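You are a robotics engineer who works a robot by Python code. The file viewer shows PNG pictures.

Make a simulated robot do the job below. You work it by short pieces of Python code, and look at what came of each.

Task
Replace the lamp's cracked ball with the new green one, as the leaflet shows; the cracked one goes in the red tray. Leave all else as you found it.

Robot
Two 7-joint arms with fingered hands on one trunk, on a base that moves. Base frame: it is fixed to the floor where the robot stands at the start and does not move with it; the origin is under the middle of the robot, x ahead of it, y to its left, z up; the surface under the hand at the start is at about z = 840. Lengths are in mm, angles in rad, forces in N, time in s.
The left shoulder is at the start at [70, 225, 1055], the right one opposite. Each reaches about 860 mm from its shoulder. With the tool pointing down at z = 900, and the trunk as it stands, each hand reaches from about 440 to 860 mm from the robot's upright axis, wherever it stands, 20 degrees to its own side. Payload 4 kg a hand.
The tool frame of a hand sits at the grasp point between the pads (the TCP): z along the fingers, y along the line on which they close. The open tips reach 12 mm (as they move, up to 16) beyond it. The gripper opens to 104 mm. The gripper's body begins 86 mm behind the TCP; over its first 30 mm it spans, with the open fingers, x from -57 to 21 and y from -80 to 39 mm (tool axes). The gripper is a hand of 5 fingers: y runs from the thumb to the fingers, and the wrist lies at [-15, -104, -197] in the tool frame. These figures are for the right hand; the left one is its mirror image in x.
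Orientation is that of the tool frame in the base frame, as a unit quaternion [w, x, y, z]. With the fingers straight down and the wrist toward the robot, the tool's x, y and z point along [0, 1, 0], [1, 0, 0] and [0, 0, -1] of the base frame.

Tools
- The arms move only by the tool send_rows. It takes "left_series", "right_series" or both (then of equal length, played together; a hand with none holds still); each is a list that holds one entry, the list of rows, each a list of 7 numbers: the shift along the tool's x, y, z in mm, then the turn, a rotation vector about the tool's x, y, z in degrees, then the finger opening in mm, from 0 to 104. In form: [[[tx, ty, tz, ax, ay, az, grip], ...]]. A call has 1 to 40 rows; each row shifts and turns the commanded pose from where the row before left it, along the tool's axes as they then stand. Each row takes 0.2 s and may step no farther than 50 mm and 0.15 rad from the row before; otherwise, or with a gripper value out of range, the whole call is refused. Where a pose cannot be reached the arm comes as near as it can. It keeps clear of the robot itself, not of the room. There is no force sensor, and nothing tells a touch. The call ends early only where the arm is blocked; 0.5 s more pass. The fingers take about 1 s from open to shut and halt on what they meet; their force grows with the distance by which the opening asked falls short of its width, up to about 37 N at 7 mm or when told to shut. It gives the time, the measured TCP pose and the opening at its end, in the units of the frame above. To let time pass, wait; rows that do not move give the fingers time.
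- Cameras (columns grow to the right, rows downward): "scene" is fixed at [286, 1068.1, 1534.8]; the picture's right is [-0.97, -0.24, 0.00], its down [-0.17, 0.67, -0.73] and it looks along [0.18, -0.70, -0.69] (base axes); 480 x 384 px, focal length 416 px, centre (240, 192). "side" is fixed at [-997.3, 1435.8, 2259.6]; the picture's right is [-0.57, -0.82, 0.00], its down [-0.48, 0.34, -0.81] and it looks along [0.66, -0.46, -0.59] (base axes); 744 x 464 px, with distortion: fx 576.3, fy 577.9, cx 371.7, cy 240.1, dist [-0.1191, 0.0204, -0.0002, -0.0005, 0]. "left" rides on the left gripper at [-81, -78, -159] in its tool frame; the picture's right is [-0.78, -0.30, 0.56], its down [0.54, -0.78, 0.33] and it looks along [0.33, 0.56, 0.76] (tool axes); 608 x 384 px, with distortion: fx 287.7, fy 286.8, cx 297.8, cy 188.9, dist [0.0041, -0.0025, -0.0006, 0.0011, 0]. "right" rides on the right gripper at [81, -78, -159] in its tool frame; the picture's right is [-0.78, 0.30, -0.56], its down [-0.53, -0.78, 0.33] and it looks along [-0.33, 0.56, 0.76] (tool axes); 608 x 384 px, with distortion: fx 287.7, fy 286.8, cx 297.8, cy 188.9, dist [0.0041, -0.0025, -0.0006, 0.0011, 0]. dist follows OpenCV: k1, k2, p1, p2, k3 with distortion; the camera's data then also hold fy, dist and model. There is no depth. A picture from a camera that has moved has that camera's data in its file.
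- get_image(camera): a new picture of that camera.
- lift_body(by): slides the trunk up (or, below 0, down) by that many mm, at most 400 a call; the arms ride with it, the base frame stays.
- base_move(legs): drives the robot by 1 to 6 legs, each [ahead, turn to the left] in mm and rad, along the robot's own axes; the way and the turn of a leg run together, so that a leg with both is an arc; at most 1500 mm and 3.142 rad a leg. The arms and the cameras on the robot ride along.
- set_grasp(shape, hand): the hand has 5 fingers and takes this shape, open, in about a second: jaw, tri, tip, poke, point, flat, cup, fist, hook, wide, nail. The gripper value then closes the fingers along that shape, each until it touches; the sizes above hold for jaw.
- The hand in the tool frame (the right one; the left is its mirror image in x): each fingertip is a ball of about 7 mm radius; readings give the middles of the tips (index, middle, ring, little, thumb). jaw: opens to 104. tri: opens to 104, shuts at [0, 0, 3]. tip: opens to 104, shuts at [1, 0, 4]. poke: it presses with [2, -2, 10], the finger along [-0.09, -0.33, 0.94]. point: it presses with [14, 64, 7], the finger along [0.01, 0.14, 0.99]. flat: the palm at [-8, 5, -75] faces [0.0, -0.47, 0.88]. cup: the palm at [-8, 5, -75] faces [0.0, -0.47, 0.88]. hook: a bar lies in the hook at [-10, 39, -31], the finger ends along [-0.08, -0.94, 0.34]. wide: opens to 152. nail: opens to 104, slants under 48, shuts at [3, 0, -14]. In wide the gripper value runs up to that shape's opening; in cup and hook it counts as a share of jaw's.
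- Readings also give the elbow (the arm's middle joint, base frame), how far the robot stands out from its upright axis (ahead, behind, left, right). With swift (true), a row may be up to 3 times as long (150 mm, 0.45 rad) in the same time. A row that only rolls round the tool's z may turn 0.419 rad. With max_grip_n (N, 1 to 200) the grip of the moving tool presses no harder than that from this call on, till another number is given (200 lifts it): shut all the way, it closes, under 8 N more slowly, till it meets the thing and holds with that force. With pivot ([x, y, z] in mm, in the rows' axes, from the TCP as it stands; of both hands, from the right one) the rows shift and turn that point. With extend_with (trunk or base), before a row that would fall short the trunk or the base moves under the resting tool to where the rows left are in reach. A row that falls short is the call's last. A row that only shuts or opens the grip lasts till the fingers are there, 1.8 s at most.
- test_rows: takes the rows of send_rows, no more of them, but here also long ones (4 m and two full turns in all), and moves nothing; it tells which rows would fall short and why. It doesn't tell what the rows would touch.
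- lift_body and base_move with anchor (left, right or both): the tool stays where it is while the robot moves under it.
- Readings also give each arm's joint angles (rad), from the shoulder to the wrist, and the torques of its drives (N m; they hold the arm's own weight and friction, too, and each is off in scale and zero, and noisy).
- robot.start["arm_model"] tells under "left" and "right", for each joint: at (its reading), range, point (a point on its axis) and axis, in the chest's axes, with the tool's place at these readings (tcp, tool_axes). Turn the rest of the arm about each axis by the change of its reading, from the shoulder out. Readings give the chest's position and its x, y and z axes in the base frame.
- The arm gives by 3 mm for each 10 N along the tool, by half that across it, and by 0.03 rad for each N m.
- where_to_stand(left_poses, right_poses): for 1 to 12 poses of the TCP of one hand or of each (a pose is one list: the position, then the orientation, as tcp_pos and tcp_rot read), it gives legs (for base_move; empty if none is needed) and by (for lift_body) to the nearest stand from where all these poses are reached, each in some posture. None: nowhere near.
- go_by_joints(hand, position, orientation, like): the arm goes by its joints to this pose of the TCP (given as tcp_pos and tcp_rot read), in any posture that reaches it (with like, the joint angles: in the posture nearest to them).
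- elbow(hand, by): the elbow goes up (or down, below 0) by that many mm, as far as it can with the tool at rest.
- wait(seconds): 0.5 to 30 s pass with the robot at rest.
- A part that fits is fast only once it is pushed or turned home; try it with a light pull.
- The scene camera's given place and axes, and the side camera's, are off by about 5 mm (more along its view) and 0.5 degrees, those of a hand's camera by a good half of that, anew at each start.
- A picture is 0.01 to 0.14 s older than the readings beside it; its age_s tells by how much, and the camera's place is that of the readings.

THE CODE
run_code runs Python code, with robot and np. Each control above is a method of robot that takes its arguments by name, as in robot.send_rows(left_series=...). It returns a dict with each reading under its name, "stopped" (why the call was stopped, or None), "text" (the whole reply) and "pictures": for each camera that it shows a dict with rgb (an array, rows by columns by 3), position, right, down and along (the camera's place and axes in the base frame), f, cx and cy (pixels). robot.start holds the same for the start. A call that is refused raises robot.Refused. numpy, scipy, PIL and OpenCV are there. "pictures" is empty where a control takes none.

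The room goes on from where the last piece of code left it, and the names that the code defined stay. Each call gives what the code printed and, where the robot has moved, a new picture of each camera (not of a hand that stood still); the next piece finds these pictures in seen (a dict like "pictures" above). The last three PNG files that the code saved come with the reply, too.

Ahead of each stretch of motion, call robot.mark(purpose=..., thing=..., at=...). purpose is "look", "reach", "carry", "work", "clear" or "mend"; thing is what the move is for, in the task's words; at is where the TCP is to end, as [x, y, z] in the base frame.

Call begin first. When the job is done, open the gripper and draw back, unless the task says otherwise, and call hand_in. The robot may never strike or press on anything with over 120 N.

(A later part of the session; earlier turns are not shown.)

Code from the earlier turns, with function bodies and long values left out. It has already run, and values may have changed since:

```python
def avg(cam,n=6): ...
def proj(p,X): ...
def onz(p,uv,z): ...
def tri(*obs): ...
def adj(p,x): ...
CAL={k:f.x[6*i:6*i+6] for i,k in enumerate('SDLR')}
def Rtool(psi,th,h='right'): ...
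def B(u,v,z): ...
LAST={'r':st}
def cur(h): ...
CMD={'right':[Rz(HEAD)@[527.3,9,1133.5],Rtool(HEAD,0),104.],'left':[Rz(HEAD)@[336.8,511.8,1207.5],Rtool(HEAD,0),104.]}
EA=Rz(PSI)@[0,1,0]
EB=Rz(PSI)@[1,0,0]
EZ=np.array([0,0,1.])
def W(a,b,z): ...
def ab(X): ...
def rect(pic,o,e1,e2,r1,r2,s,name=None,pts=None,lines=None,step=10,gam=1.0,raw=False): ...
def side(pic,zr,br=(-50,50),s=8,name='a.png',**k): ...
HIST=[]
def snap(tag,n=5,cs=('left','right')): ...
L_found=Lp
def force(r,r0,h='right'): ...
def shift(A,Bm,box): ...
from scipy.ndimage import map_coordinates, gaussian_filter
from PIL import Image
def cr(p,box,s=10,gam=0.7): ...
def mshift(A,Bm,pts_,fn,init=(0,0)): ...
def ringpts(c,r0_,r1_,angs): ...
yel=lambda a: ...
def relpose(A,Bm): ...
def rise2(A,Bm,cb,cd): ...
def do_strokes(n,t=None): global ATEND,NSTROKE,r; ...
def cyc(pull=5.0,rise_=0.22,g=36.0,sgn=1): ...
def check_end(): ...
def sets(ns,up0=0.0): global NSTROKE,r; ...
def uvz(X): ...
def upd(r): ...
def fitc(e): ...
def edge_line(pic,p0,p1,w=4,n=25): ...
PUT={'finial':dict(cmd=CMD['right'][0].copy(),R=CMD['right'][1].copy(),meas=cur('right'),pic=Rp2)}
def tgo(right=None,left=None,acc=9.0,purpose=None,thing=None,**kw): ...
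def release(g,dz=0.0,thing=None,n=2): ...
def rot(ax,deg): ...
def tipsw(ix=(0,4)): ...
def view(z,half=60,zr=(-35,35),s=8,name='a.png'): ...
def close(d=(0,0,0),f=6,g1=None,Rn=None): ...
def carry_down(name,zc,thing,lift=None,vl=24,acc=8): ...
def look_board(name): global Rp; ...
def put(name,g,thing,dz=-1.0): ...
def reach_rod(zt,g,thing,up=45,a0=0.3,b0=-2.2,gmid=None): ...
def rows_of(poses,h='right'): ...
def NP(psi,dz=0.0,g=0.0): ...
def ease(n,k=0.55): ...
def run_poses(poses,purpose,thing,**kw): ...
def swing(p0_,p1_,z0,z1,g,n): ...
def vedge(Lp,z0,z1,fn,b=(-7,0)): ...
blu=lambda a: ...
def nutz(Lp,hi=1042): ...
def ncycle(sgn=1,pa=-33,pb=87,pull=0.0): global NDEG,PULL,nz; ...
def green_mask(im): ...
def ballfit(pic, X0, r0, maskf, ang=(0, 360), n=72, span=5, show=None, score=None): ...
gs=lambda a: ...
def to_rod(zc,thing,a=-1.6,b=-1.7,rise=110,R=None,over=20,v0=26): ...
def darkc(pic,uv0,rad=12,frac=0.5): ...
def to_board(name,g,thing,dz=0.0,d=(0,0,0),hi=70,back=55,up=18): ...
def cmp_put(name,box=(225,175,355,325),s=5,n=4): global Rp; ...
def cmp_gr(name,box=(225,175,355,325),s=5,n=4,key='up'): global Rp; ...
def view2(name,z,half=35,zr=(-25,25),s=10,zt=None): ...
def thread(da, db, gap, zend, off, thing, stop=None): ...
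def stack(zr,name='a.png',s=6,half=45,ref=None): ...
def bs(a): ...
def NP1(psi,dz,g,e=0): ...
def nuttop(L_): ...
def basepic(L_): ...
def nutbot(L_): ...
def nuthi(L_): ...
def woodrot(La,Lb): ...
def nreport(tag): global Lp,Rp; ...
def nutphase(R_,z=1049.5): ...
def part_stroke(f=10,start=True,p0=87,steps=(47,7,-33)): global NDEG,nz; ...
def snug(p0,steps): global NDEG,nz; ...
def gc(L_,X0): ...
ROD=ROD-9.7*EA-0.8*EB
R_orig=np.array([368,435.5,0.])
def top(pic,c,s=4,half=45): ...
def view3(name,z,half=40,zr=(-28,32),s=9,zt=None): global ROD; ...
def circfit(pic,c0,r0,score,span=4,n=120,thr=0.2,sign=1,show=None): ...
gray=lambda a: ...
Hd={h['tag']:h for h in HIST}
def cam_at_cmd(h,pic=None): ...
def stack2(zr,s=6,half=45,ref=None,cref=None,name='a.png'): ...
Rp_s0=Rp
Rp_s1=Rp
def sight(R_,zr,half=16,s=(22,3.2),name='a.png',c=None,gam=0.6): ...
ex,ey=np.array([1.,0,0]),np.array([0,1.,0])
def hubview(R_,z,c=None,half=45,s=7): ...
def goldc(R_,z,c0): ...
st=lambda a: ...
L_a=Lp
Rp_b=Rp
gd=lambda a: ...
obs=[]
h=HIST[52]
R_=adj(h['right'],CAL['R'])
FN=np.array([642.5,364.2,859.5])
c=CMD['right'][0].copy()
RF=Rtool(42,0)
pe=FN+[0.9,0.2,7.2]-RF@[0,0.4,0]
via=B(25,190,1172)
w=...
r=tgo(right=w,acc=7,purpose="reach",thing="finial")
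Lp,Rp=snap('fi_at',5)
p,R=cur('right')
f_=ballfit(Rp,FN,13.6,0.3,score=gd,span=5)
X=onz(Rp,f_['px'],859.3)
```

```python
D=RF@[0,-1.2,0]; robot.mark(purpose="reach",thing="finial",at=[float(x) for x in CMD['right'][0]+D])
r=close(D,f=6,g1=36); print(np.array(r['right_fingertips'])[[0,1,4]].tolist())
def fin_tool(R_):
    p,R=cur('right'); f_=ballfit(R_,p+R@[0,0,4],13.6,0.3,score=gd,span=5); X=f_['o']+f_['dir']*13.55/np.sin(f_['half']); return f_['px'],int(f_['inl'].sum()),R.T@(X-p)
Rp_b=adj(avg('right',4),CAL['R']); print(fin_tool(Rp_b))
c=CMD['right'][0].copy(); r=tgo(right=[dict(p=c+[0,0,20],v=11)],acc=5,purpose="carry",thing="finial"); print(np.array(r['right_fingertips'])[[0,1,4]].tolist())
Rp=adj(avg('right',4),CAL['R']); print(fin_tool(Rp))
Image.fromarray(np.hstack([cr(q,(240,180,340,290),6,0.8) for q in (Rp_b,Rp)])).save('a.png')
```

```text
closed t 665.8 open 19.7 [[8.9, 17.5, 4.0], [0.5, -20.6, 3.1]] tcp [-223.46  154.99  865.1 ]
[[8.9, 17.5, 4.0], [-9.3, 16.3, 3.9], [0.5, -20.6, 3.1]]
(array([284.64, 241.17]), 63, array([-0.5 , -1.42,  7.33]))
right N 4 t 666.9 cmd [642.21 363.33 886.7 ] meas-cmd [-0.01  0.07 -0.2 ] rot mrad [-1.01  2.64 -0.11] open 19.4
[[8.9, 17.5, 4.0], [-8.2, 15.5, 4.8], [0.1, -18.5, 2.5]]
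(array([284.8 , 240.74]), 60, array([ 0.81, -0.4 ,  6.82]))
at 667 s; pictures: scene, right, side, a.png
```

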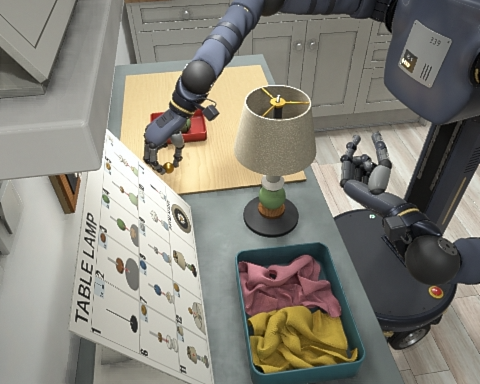

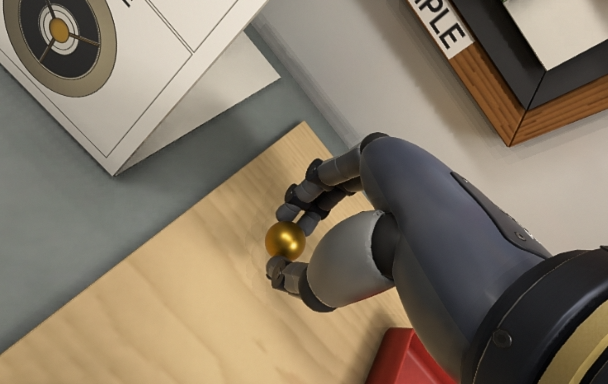

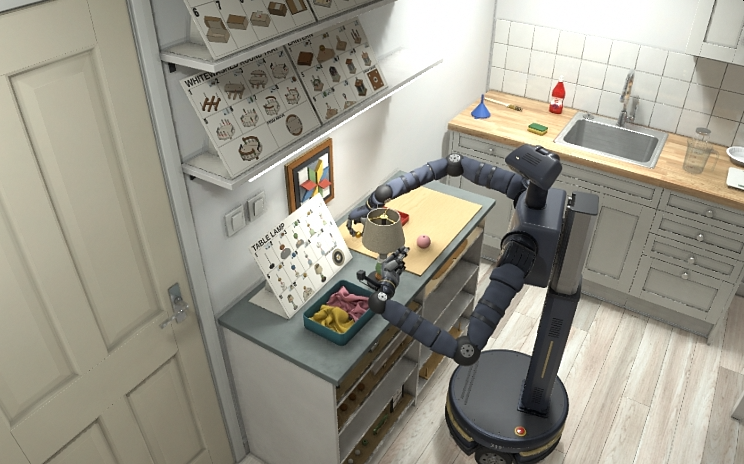

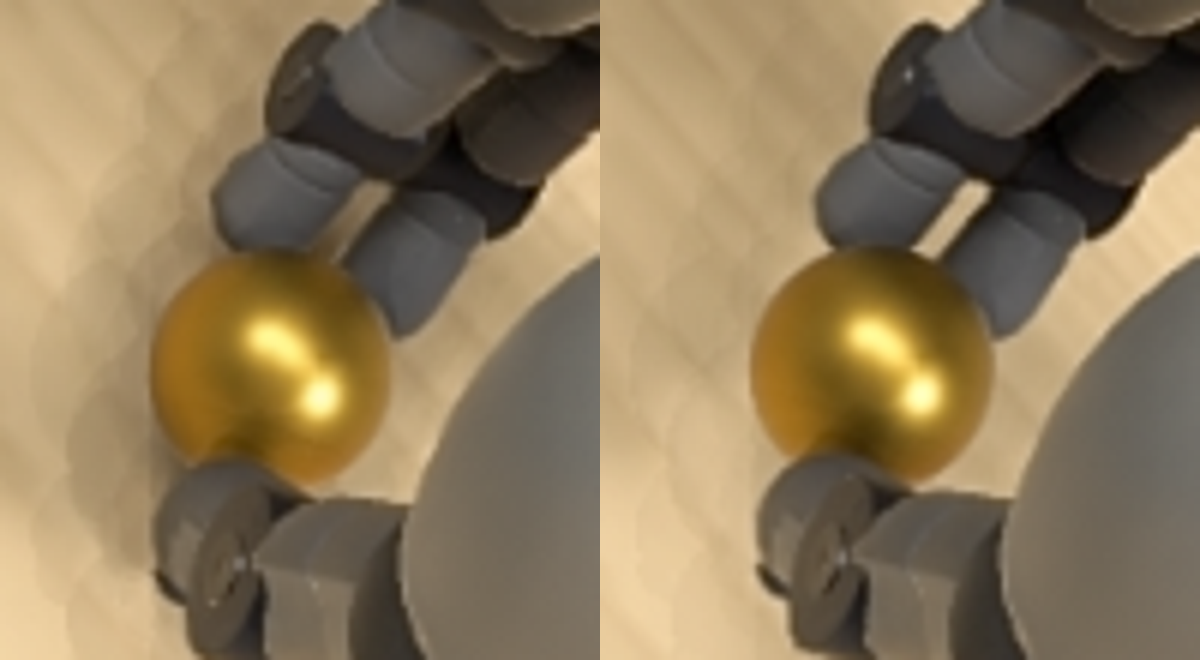

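```python
c=CMD['right'][0].copy(); RT=Rtool(70,0); pe=W(-0.4,-2.2,1176)-RT@[0.3,-0.6,0]
w=[dict(p=c+[0,0,70],v=26,rc=45),dict(p=B(25,190,1185),R=Rtool(54,0),rc=60),dict(p=pe+[0,0,16],R=RT,v=26,rc=14),dict(p=pe,v=10)]
r=tgo(right=w,acc=7,purpose="carry",thing="finial"); print(np.array(r['right_fingertips'])[[0,1,4]].tolist())
Lp,Rp=snap('fi_up',6); print(fin_tool(Rp))
side(Lp,(1132,1192),(-30,30),14,'b.png',gam=0.7); raw,u,v=sight(Rp,(1090,1200),half=20,s=(20,7),gam=0.7)
```

```text
right N 21 t 671.4 cmd [ 376.62  424.15 1176.  ] meas-cmd [ 0.98  0.85 -0.8 ] rot mrad [-1.28  4.29 -4.91] open 19.3
[[8.9, 17.5, 4.0], [-8.2, 15.5, 4.8], [0.1, -18.5, 2.5]]
(array([284.82, 240.23]), 50, array([-1.06,  1.48,  8.15]))
e.EA 0.96 e.EB 0.29
at 671 s; pictures: scene, right, side, b.png, a.png
```

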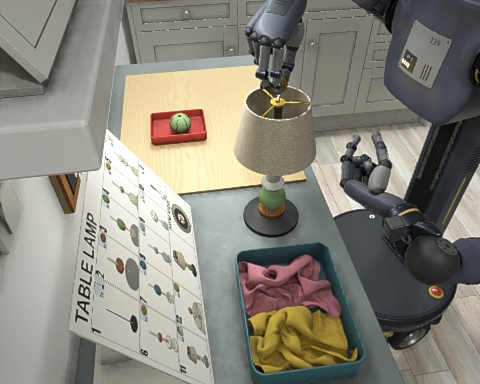

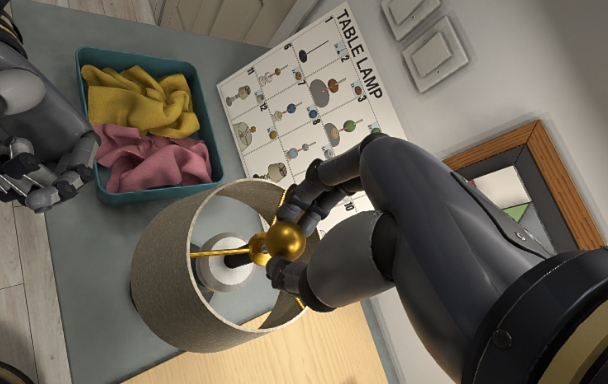

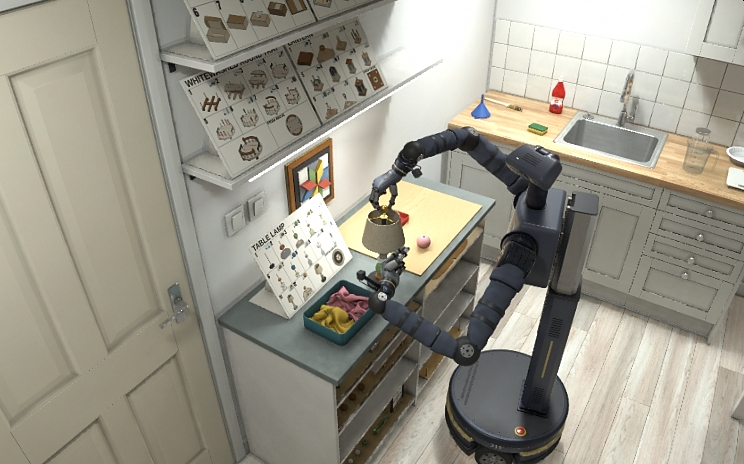

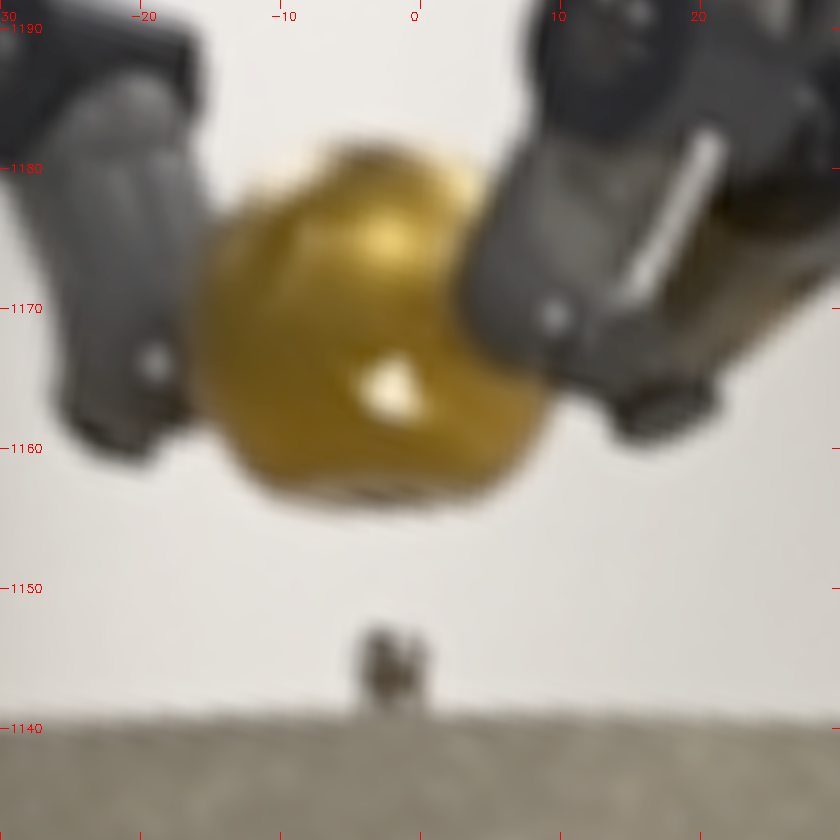

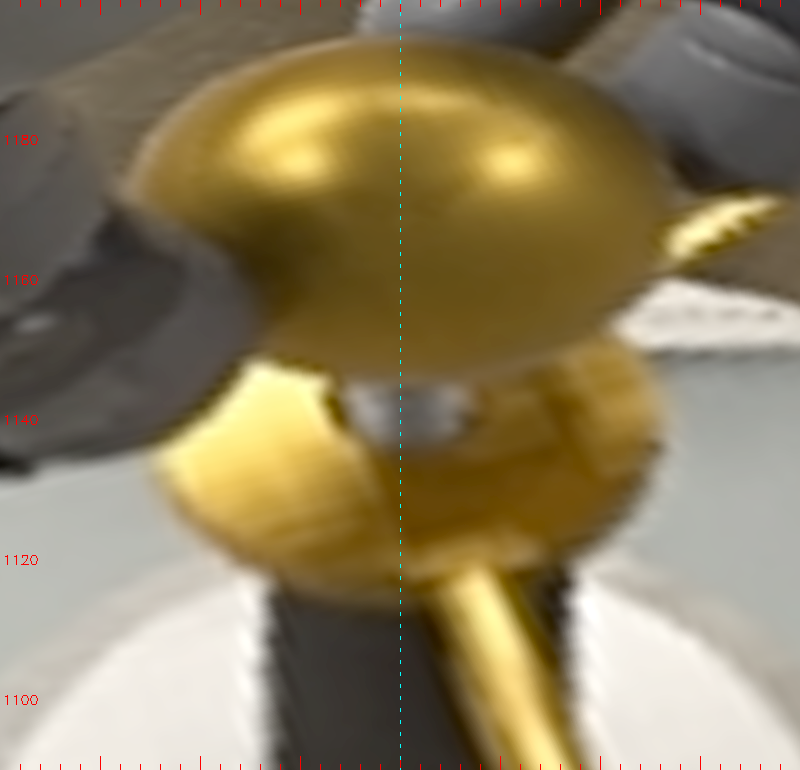

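```python
c=CMD['right'][0].copy(); p1=c+0.1*EA+1.0*EB; r0=LAST['r']
r=tgo(right=[dict(p=p1+[0,0,-5],v=5,rc=0),dict(p=p1+[0,0,-17.6],v=3.5)],acc=3,purpose="carry",thing="finial"); print('force',force(r,r0),np.array(r['right_fingertips'])[[0,1,4]].tolist())
Lp,Rp=snap('fi_in',6); print(fin_tool(Rp))
def finview(name='b.png',refs=None):
    Image.fromarray(np.hstack([rect(L_found,R_orig,EB,EZ,(-25,25),(1132,1177),10,None,gam=0.7,step=5)]+[side(q,(1132,1177),(-25,25),10,None,gam=0.7,step=5) for q in (refs or [])+[Lp]])).save(name)
finview()
```

```text
right N 6 t 672.8 cmd [ 377.29  424.89 1158.4 ] meas-cmd [ 0.41 -0.19 -0.3 ] rot mrad [-1.28  4.29 -4.91] open 19.2
force [0.53 1.06 0.71] [[8.9, 17.5, 4.0], [-8.2, 15.5, 4.8], [0.4, -19.6, 2.7]]
(array([285.04, 240.46]), 57, array([-2.5 ,  2.41, 13.16]))
at 673 s; pictures: scene, right, side, b.png
```

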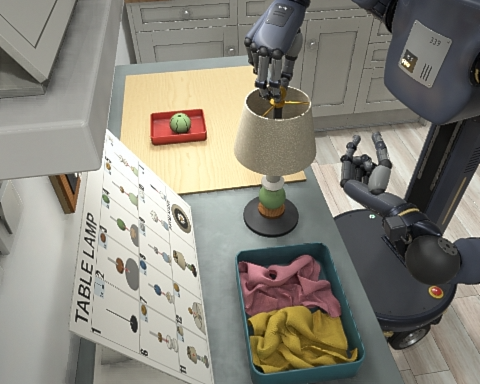

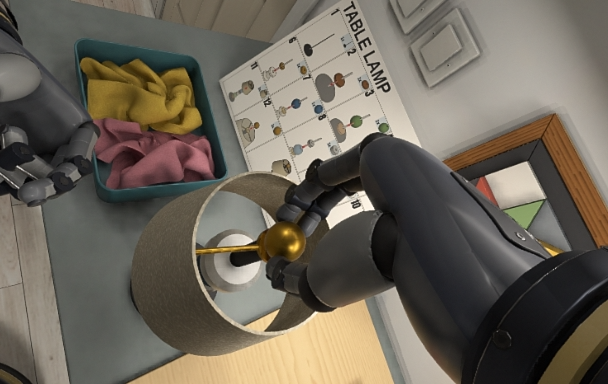

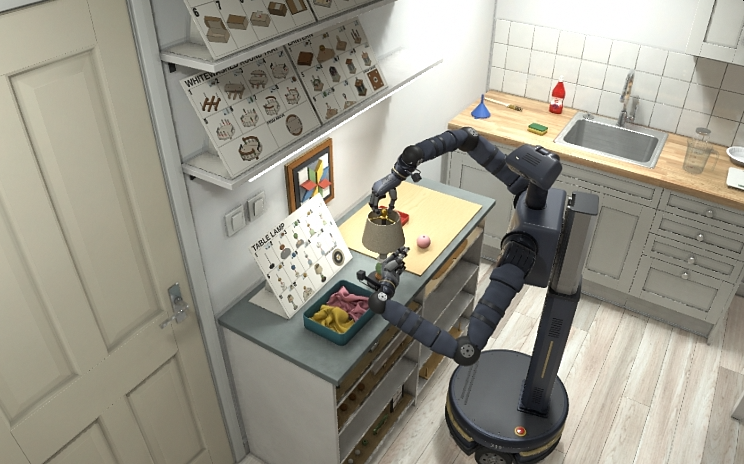

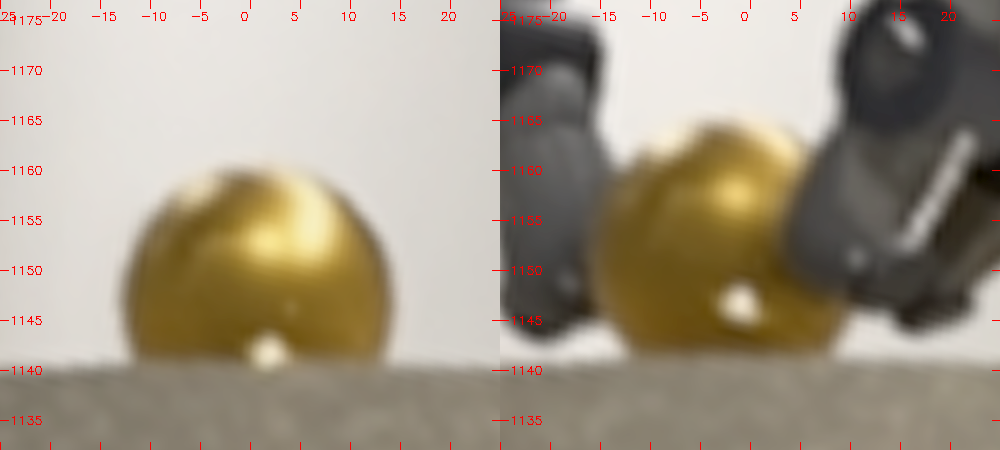

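```python
FPV=np.array([0.2,-0.4,0]); FC=CMD['right'][0]+RT@FPV; FC[2]=1154.3; print(ab(FC))
def FP(psi,dz=0.0,g=0.0):
    R=Rtool(psi,0); return (FC+[0,0,dz]-R@FPV,R,g)
def fswing(p0_,p1_,z0,z1,g,n): return [FP(p0_+(p1_-p0_)*s,z0+(z1-z0)*s,g) for s in ease(n)]
for lo in (10,0,-10,-20):
    P_=fswing(70,lo,4.1,2,0,8); t_=robot.test_rows(right_series=[rows_of(P_)]); print(lo,t_['text'][:230])
for hi in (92,98,104):
    P_=fswing(70,hi,4.1,2,0,6); t_=robot.test_rows(right_series=[rows_of(P_)]); print(hi,t_['text'][:230])
print(LAST['r']['right_joint angles'],LAST['r']["right joints allow a turn about the tool's z of"])
```

```text
[  -0.29   -0.98 1154.3 ]
10 every row is in reach
right fingertips at the last pose, as now bent (base frame): [[394.0, 436.0, 1152.0], [396.0, 419.0, 1152.0], [379.0, 399.0, 1222.0], [380.0, 387.0, 1226.0], [359.0, 421.0, 1153.0]]
0 every row is in reach
right fingertips at the last pose, as now bent (base frame): [[396.0, 433.0, 1152.0], [395.0, 416.0, 1152.0], [375.0, 399.0, 1222.0], [374.0, 387.0, 1226.0], [359.0, 424.0, 1153.0]]
-10 right hand would fall short: row 7, 8 (row 7: the arm would meet the robot's body; short by 0.0 mm and 0.122 rad; the last pose is in reach with the trunk moved by 100.0 mm; with extend_with the robot looks for a place from which 
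-20 right hand would fall short: row 6, 7, 8 (row 6: the arm would meet the robot's body; short by 0.0 mm and 0.122 rad; no clear posture reaches the last pose from here; it does with the base 100.0 mm ahead and 0.0 to the left and th
92 every row is in reach
right fingertips at the last pose, as now bent (base frame): [[369.0, 441.0, 1152.0], [386.0, 441.0, 1152.0], [404.0, 421.0, 1222.0], [416.0, 421.0, 1226.0], [379.0, 405.0, 1153.0]]
98 right hand would fall short: row 6 (row 6: joint 7 at its end (1 is at the shoulder); short by 1.0 mm and 0.052 rad; another posture of the arm reaches the last pose; with extend_with the robot looks for a place from which the row
104 right hand would fall short: row 5, 6 (row 5: joint 7 at its end (1 is at the shoulder); short by 1.0 mm and 0.087 rad; another posture of the arm reaches the last pose; with extend_with the robot looks for a place from which the 
[2.155, 0.049, -1.705, 1.25, -1.358, 1.131, -2.489] [0.873, -0.349]
at 673 s; pictures: scene, side
```

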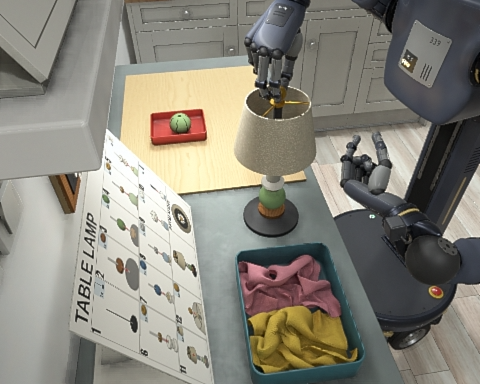

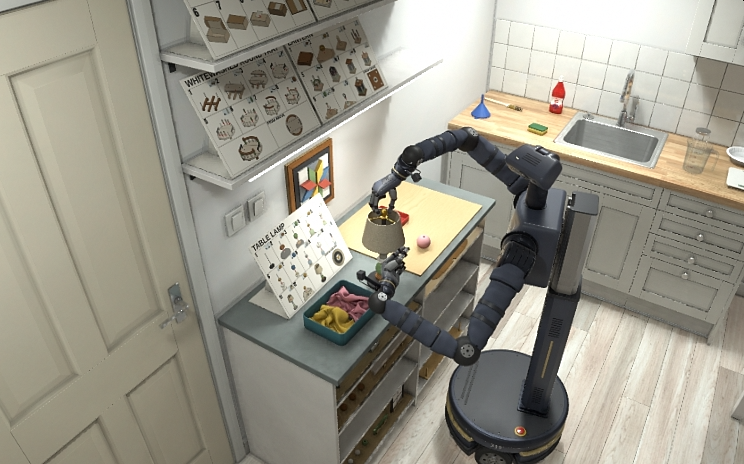

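```python
LO,HI=4,90
P_=[FP(70+(LO-70)*s,4.1-2.0*min(1,2*s),0) for s in ease(6)]
r=run_poses(P_,"work","finial",swift=True); FDEG=66
Lp,Rp=snap('fi_1',6); print(np.array(r['right_fingertips'])[[0,1,4]].tolist(),fin_tool(Rp)[0]); L_f0=adj(Hd['fi_in']['left'],CAL['L']) if 'fi_in' in Hd else adj(HIST[-2]['left'],CAL['L'])
def finz(L_,c=None):
    c=ROD if c is None else c; b0=-2 if c is ROD else 1
    a,u,v=rect(L_,c,EB,EZ,(b0-16,b0+16),(1136,1172),10,raw=True); im=a.astype(float); sat=(im[...,0]-im[...,2])/(im.mean(-1)+30)
    # rim edge: dark shade against bright/gold above; highlight of the ball
    a2,u2,v2=rect(L_,c,EB,EZ,(b0-55,b0-40),(1132,1146),10,raw=True); pr=gaussian_filter(a2.astype(float).mean((1,2)),3); g=np.abs(np.gradient(pr)); g=np.maximum(g-0.6*g.max(),0); rim=(g*v2).sum()/g.sum()
    m=(abs(u-b0+1)<3); pr=gaussian_filter(im[:,m,2].mean(1),3); g=-np.gradient(pr); g[v<1156]=0; g=np.maximum(g-0.6*g.max(),0); top=(g*v).sum()/g.sum()
    return top,rim
for n_,q,c_ in (('found',L_found,R_orig),('in',L_f0,None),('now',Lp,None)): t_,r_=finz(q,c_); print(n_,round(t_,2),round(r_,2),round(t_-r_,2))
finview(refs=[L_f0]); L_f1=Lp
```

```text
t 674.4 meas-cmd [ 0.22 -0.21  1.2 ] open 20.3 [[8.9, 17.5, 4.0], [0.4, -19.6, 2.7]]
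[[8.9, 17.5, 4.0], [-8.9, 15.1, 3.8], [0.4, -19.6, 2.7]] [285.35 240.49]
found 1159.82 1138.63 21.19
in 1164.45 1138.99 25.46
now 1164.31 1138.97 25.34
at 674 s; pictures: scene, right, side, b.png
```

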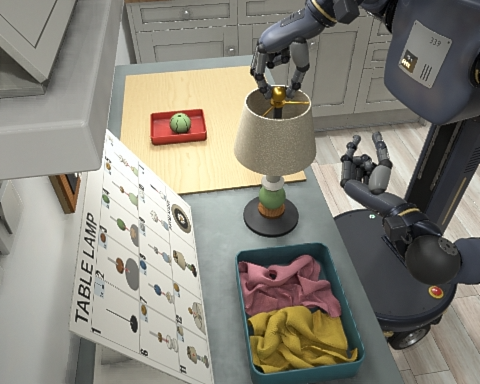

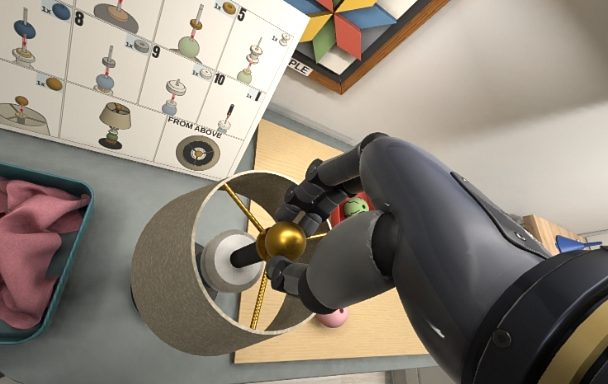

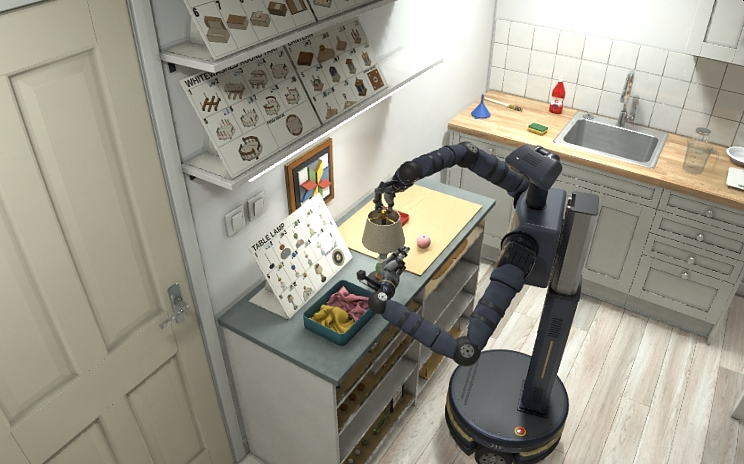

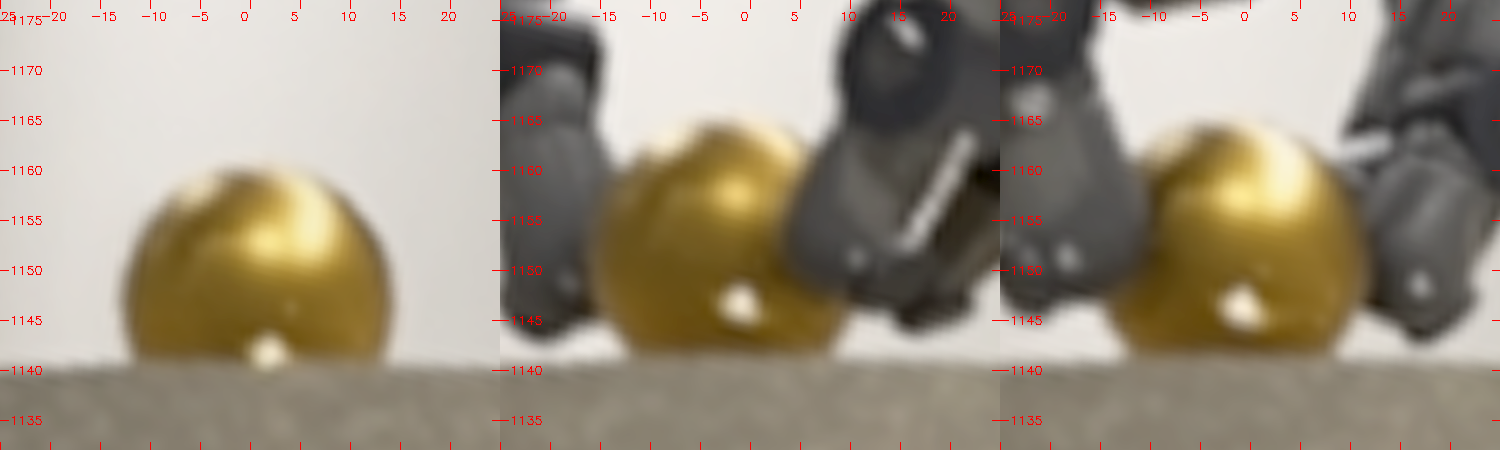

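```python
fz=2.2; F0=21.19
def fcycle(push=0.8,n=5):
    global fz,FDEG
    P_=[FP(LO,fz+0.02,38)]+fswing(LO,HI,fz,fz,38,5)+[FP(HI,fz+0.02,0),FP(HI,fz,0)]+fswing(HI,LO,fz,fz-0.24-push,0,n); fz-=0.24; FDEG+=HI-LO; return P_
S_f0=avg('scene',5); L_w0=Lp
def freport(tag):
    global Lp,Rp
    Lp,Rp=snap(tag,6); t_,r_=finz(Lp); sb=shift(S_f0,avg('scene',3),(255,225,290,241))[:2]
    print('rise',round(t_-r_-F0,2),'deg',FDEG,'fz',round(fz,2),'base px',sb,'wood',woodrot(L_w0,Lp),np.array(LAST['r']['right_fingertips'])[[0,1,4]].tolist()); return t_-r_-F0,sb
r=run_poses(fcycle()+fcycle()+fcycle(),"work","finial",swift=True,max_grip_n=9)
h,sb=freport('fi_n'); finview(refs=[L_f1])
```

```text
t 687.7 meas-cmd [ 0.52 -0.71  2.72] open 21.0 [[8.8, 16.0, 3.9], [-0.4, -18.5, 3.3]]
rise 3.31 deg 324 fz 1.48 base px [0.09 0.  ] wood (-0.5, np.float64(0.98)) [[8.8, 16.0, 3.9], [-8.8, 16.1, 4.5], [-0.4, -18.5, 3.3]]
at 688 s; pictures: scene, side, b.png
```

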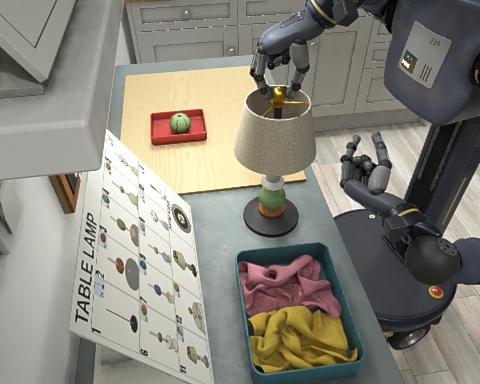

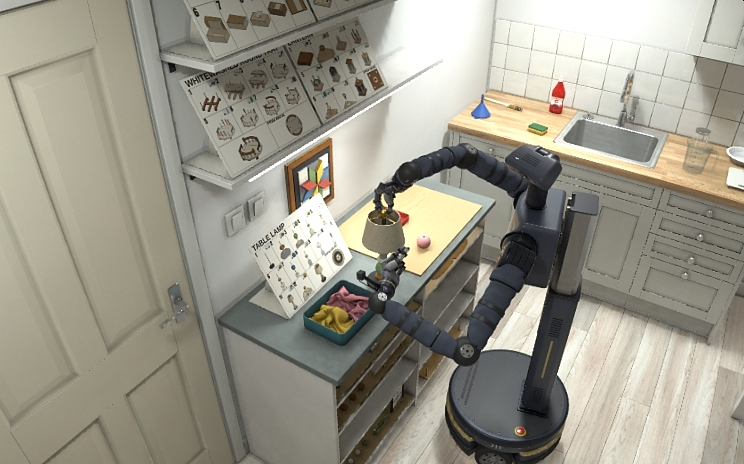

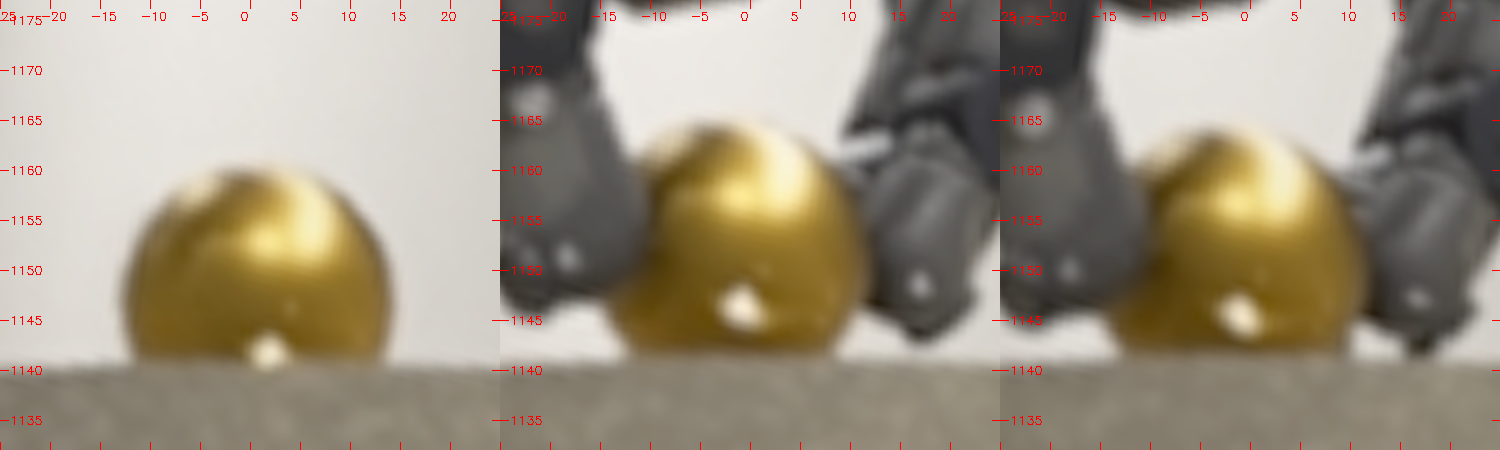

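```python
fz+=0.4
for k in range(3):
    r=run_poses(fcycle(0.4)+fcycle(0.4)+fcycle(0.4),"work","finial",swift=True,max_grip_n=9)
    h,sb=freport('fi_n')
    if np.abs(sb).max()>0.6 or h<1.3: break
finview(refs=[L_f1])
```

```text
t 699.1 meas-cmd [-0.48  0.59  0.74] open 19.1 [[9.1, 17.5, 3.8], [1.5, -17.6, 2.4]]
rise 2.6 deg 582 fz 1.16 base px [0.09 0.03] wood (0.0, np.float64(0.98)) [[9.1, 17.5, 3.8], [-9.4, 16.5, 5.0], [1.5, -17.6, 2.4]]
t 712.2 meas-cmd [-0.78 -0.91  0.56] open 20.9 [[9.1, 17.5, 3.8], [-0.1, -17.8, 2.9]]
rise 1.84 deg 840 fz 0.44 base px [ 0.16 -0.15] wood (4.5, np.float64(0.79)) [[9.1, 17.5, 3.8], [-8.8, 16.1, 3.8], [-0.1, -17.8, 2.9]]
t 725.3 meas-cmd [-0.48 -0.11 -0.92] open 21.5 [[9.1, 17.5, 3.8], [1.4, -18.4, 3.2]]
rise 1.18 deg 1098 fz -0.28 base px [ 0.1  -0.05] wood (5.0, np.float64(0.78)) [[9.1, 17.5, 3.8], [-8.7, 17.9, 4.9], [1.4, -18.4, 3.2]]
at 725 s; pictures: scene, side, b.png
```

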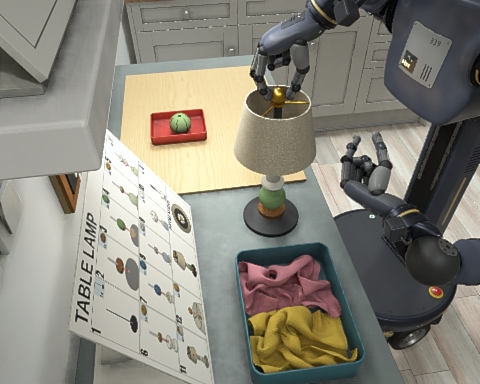

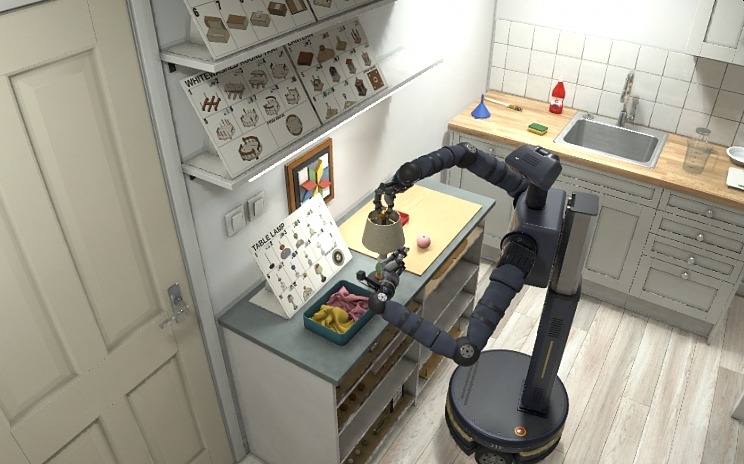

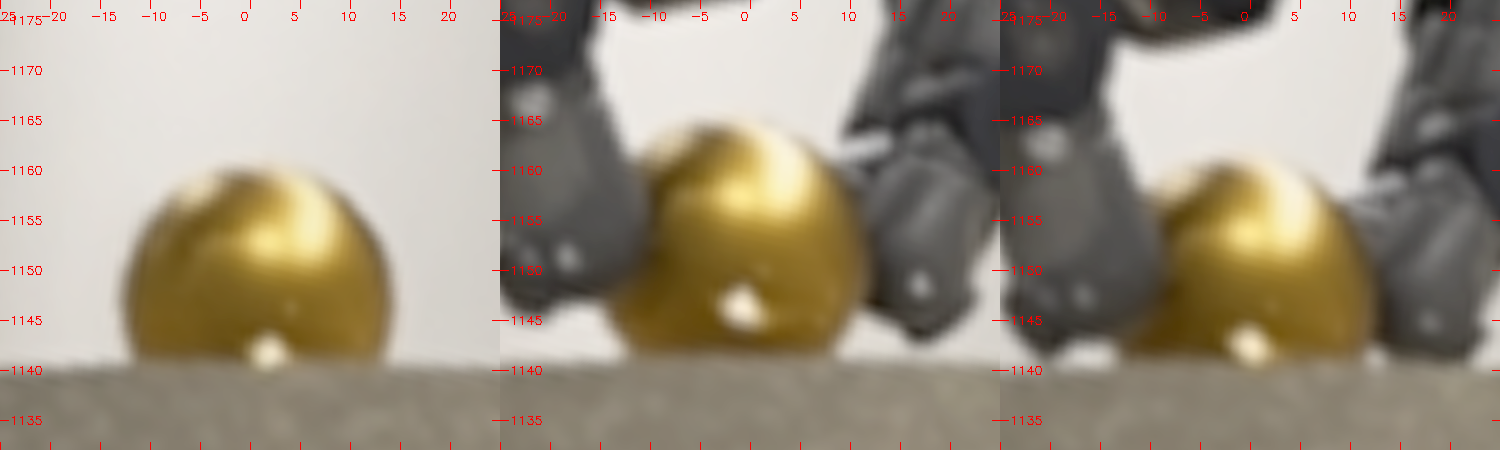

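```python
r=run_poses(fcycle(0.3)+fcycle(0.3)+fcycle(0.3),"work","finial",swift=True,max_grip_n=9)
h,sb=freport('fi_n'); finview(refs=[L_f1])
def spoke_az(R_,z=1134.0,c=None):
    from scipy.ndimage import map_coordinates
    c=W(-0.3,-1.8,z) if c is None else c; t=np.radians(np.arange(0,360,0.5)); rr=np.arange(24,50,1.0)
    X=c[None,None]+rr[:,None,None]*(np.cos(t)[None,:,None]*ex+np.sin(t)[None,:,None]*ey); uv=proj(R_,X.reshape(-1,3)); im=R_['rgb'].astype(float); F=(im[...,0]-im[...,2])/(im.mean(-1)+30)
    a=map_coordinates(F,[uv[:,1],uv[:,0]],order=1).reshape(len(rr),len(t)).mean(0); a=gaussian_filter(a,2,mode='wrap')-gaussian_filter(a,14,mode='wrap'); s=a.reshape(3,240).sum(0); return np.argmax(s)*0.5
print('spokes',[spoke_az(adj(HIST[i]['right'],CAL['R'])) for i in range(-7,0)])
```

```text
t 738.4 meas-cmd [-2.08 -1.01  1.3 ] open 20.0 [[8.6, 16.7, 3.8], [-0.2, -18.1, 3.2]]
rise -0.24 deg 1356 fz -1.0 base px [ 0.15 -0.38] wood (3.5, np.float64(0.84)) [[8.6, 16.7, 3.8], [-8.9, 19.0, 3.0], [-0.2, -18.1, 3.2]]
spokes [np.float64(72.0), np.float64(70.0), np.float64(71.0), np.float64(70.0), np.float64(70.5), np.float64(70.5), np.float64(68.5)]
at 738 s; pictures: scene, side, b.png
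```

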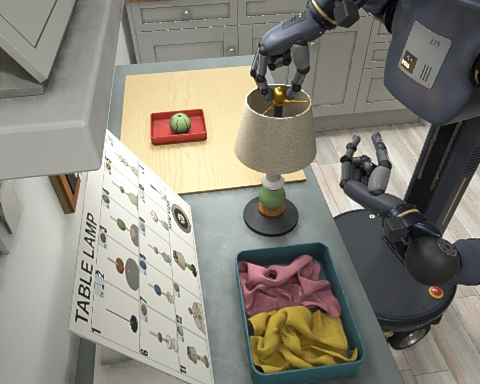

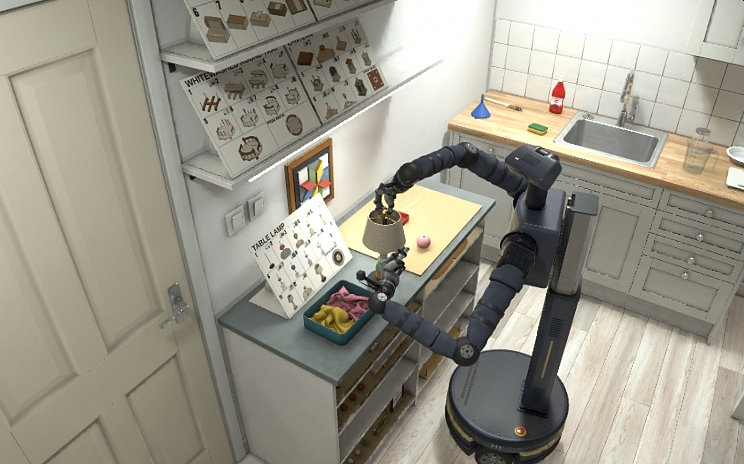

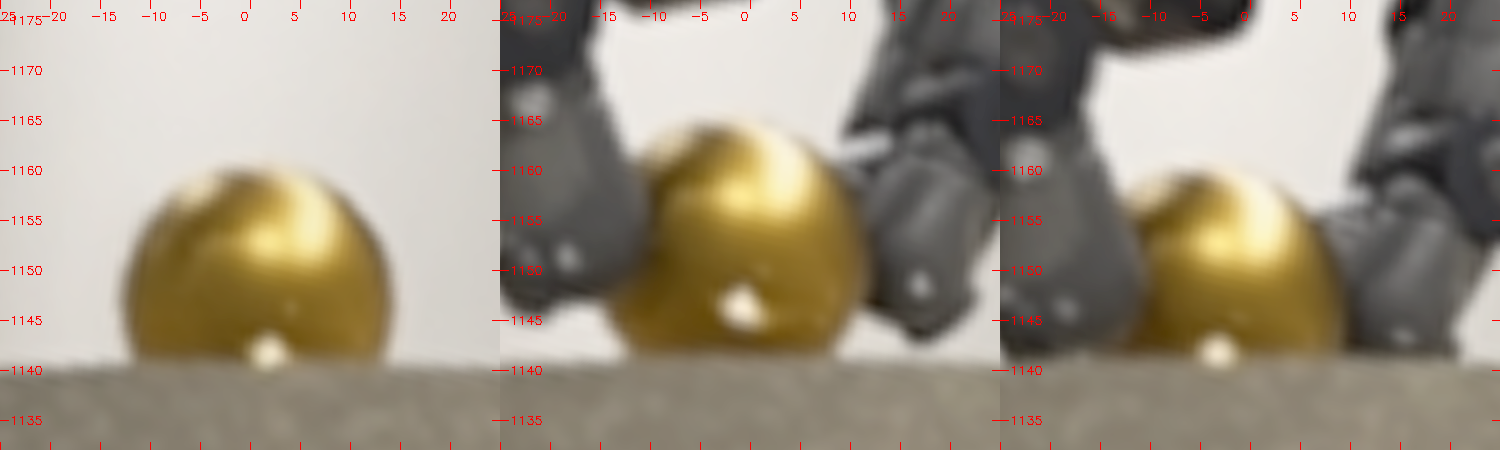

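```python
fz=-0.8
r=run_poses([FP(LO,fz+0.02,38)]+fswing(LO,HI,fz,fz,38,5),"work","finial",swift=True)
h,sb=freport('fi_open'); finview(refs=[L_f1]); print('spokes',spoke_az(Rp),fin_tool(Rp)[0])
p,R=cur('right'); X=onz(Rp,fin_tool(Rp)[0],1148.3); print('ball in tool',R.T@(X-p),ab(X))
Image.fromarray(cr(Rp,(230,170,350,310),6,0.8)).save('a.png')
```

```text
t 740.9 meas-cmd [-1.27 -3.08  0.9 ] open 39.0 [[8.7, 26.2, 3.8], [-0.3, -26.6, 3.4]]
rise 0.71 deg 1356 fz -0.8 base px [ 0.14 -0.07] wood (5.5, np.float64(0.77)) [[8.7, 26.2, 3.8], [-9.8, 25.9, 3.8], [-0.3, -26.6, 3.4]]
spokes 69.5 [287.74 239.02]
ball in tool [0.42 2.25 6.12] [   0.43   -2.38 1148.3 ]
at 741 s; pictures: scene, right, side, b.png, a.png
```

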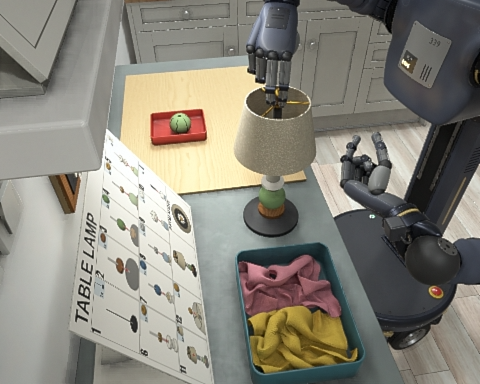

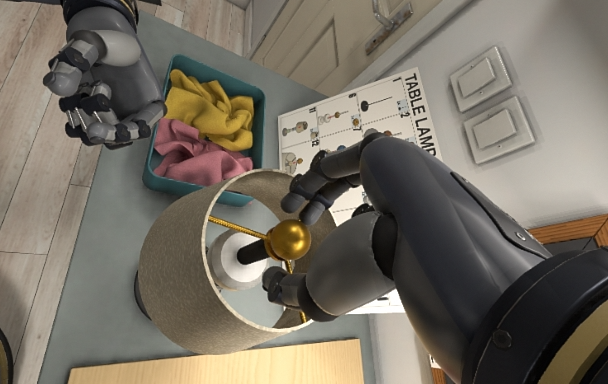

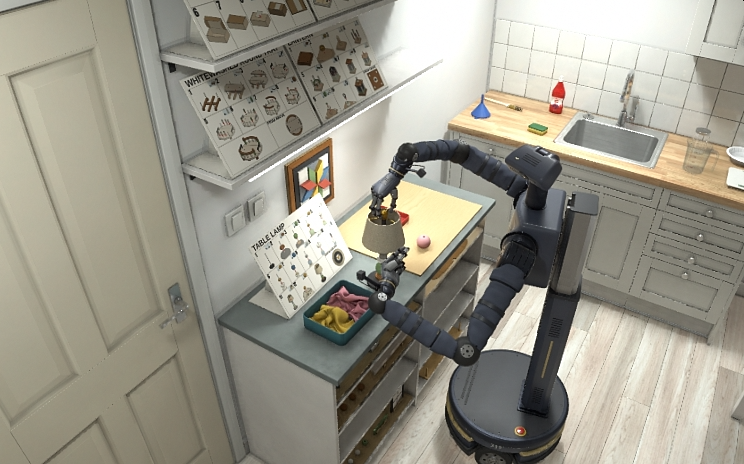

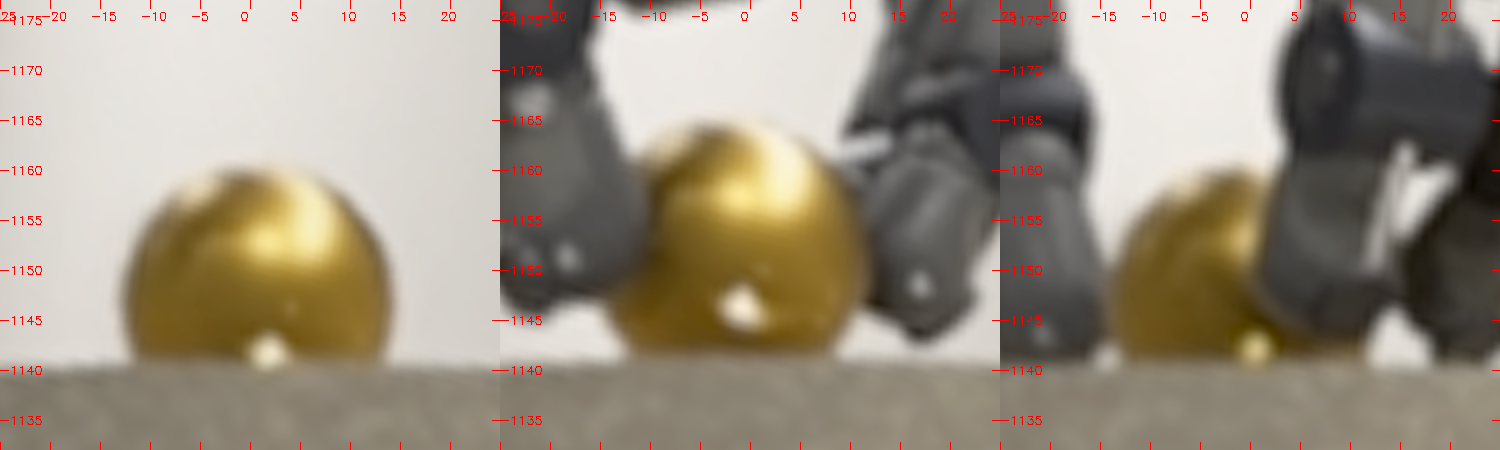

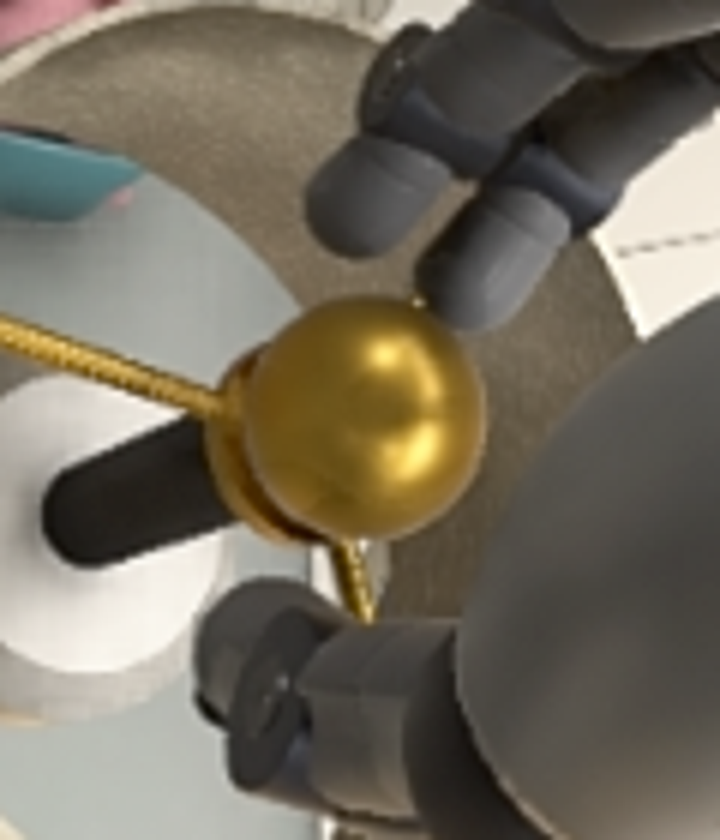

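```python
def FQ(psi,dz=0.0,g=0.0):
    p_,R_,g_=FP(psi,dz,g); k=np.clip((psi-50)/40,0,1); return (p_+np.array([0.9,0.6,0])*(1-k)+np.array([2.8,2.3,0])*k,R_,g_)
def fparts(p0,steps,f=None):
    global FDEG
    s0=spoke_az(Rp)
    for p1 in steps:
        r=run_poses([FQ(p0+(p1-p0)*s,fz-0.1,0) for s in ease(3)],"work","finial",swift=True); FDEG+=p0-p1; p0=p1
        h,sb=freport('fi_p'); s1=spoke_az(Rp); print('psi',p1,'spokes',s1,'ball px',fin_tool(Rp)[0])
        if abs(s1-s0)>5 or np.abs(sb).max()>1.0: print('stop?'); break
    return p0
r=run_poses([FQ(HI,fz+0.02,30),FQ(HI,fz+0.02,0),FQ(HI,fz,0)],"work","finial",swift=True,max_grip_n=10)
psf=fparts(HI,(47,4)); finview(refs=[L_f1])
```

```text
t 742.4 meas-cmd [-2.17 -2.08  0.9 ] open 22.3 [[8.6, 18.3, 4.5], [0.3, -18.0, 3.2]]
t 743.5 meas-cmd [-1.89 -0.84  1.  ] open 20.5 [[8.7, 16.7, 4.2], [0.3, -18.0, 3.2]]
rise 0.21 deg 1399 fz -0.8 base px [ 0.06 -0.08] wood (1.5, np.float64(0.96)) [[8.7, 16.7, 4.2], [-9.1, 18.0, 4.5], [0.3, -18.0, 3.2]]
psi 47 spokes 71.0 ball px [286.81 239.49]
t 744.6 meas-cmd [-1.98 -0.91  0.6 ] open 20.8 [[8.8, 18.0, 3.8], [0.5, -17.6, 3.2]]
rise 0.19 deg 1442 fz -0.8 base px [-0.01 -0.1 ] wood (1.0, np.float64(0.94)) [[8.8, 18.0, 3.8], [-9.3, 16.6, 3.9], [0.5, -17.6, 3.2]]
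psi 4 spokes 70.0 ball px [285.73 238.49]
at 745 s; pictures: scene, right, side, b.png
```

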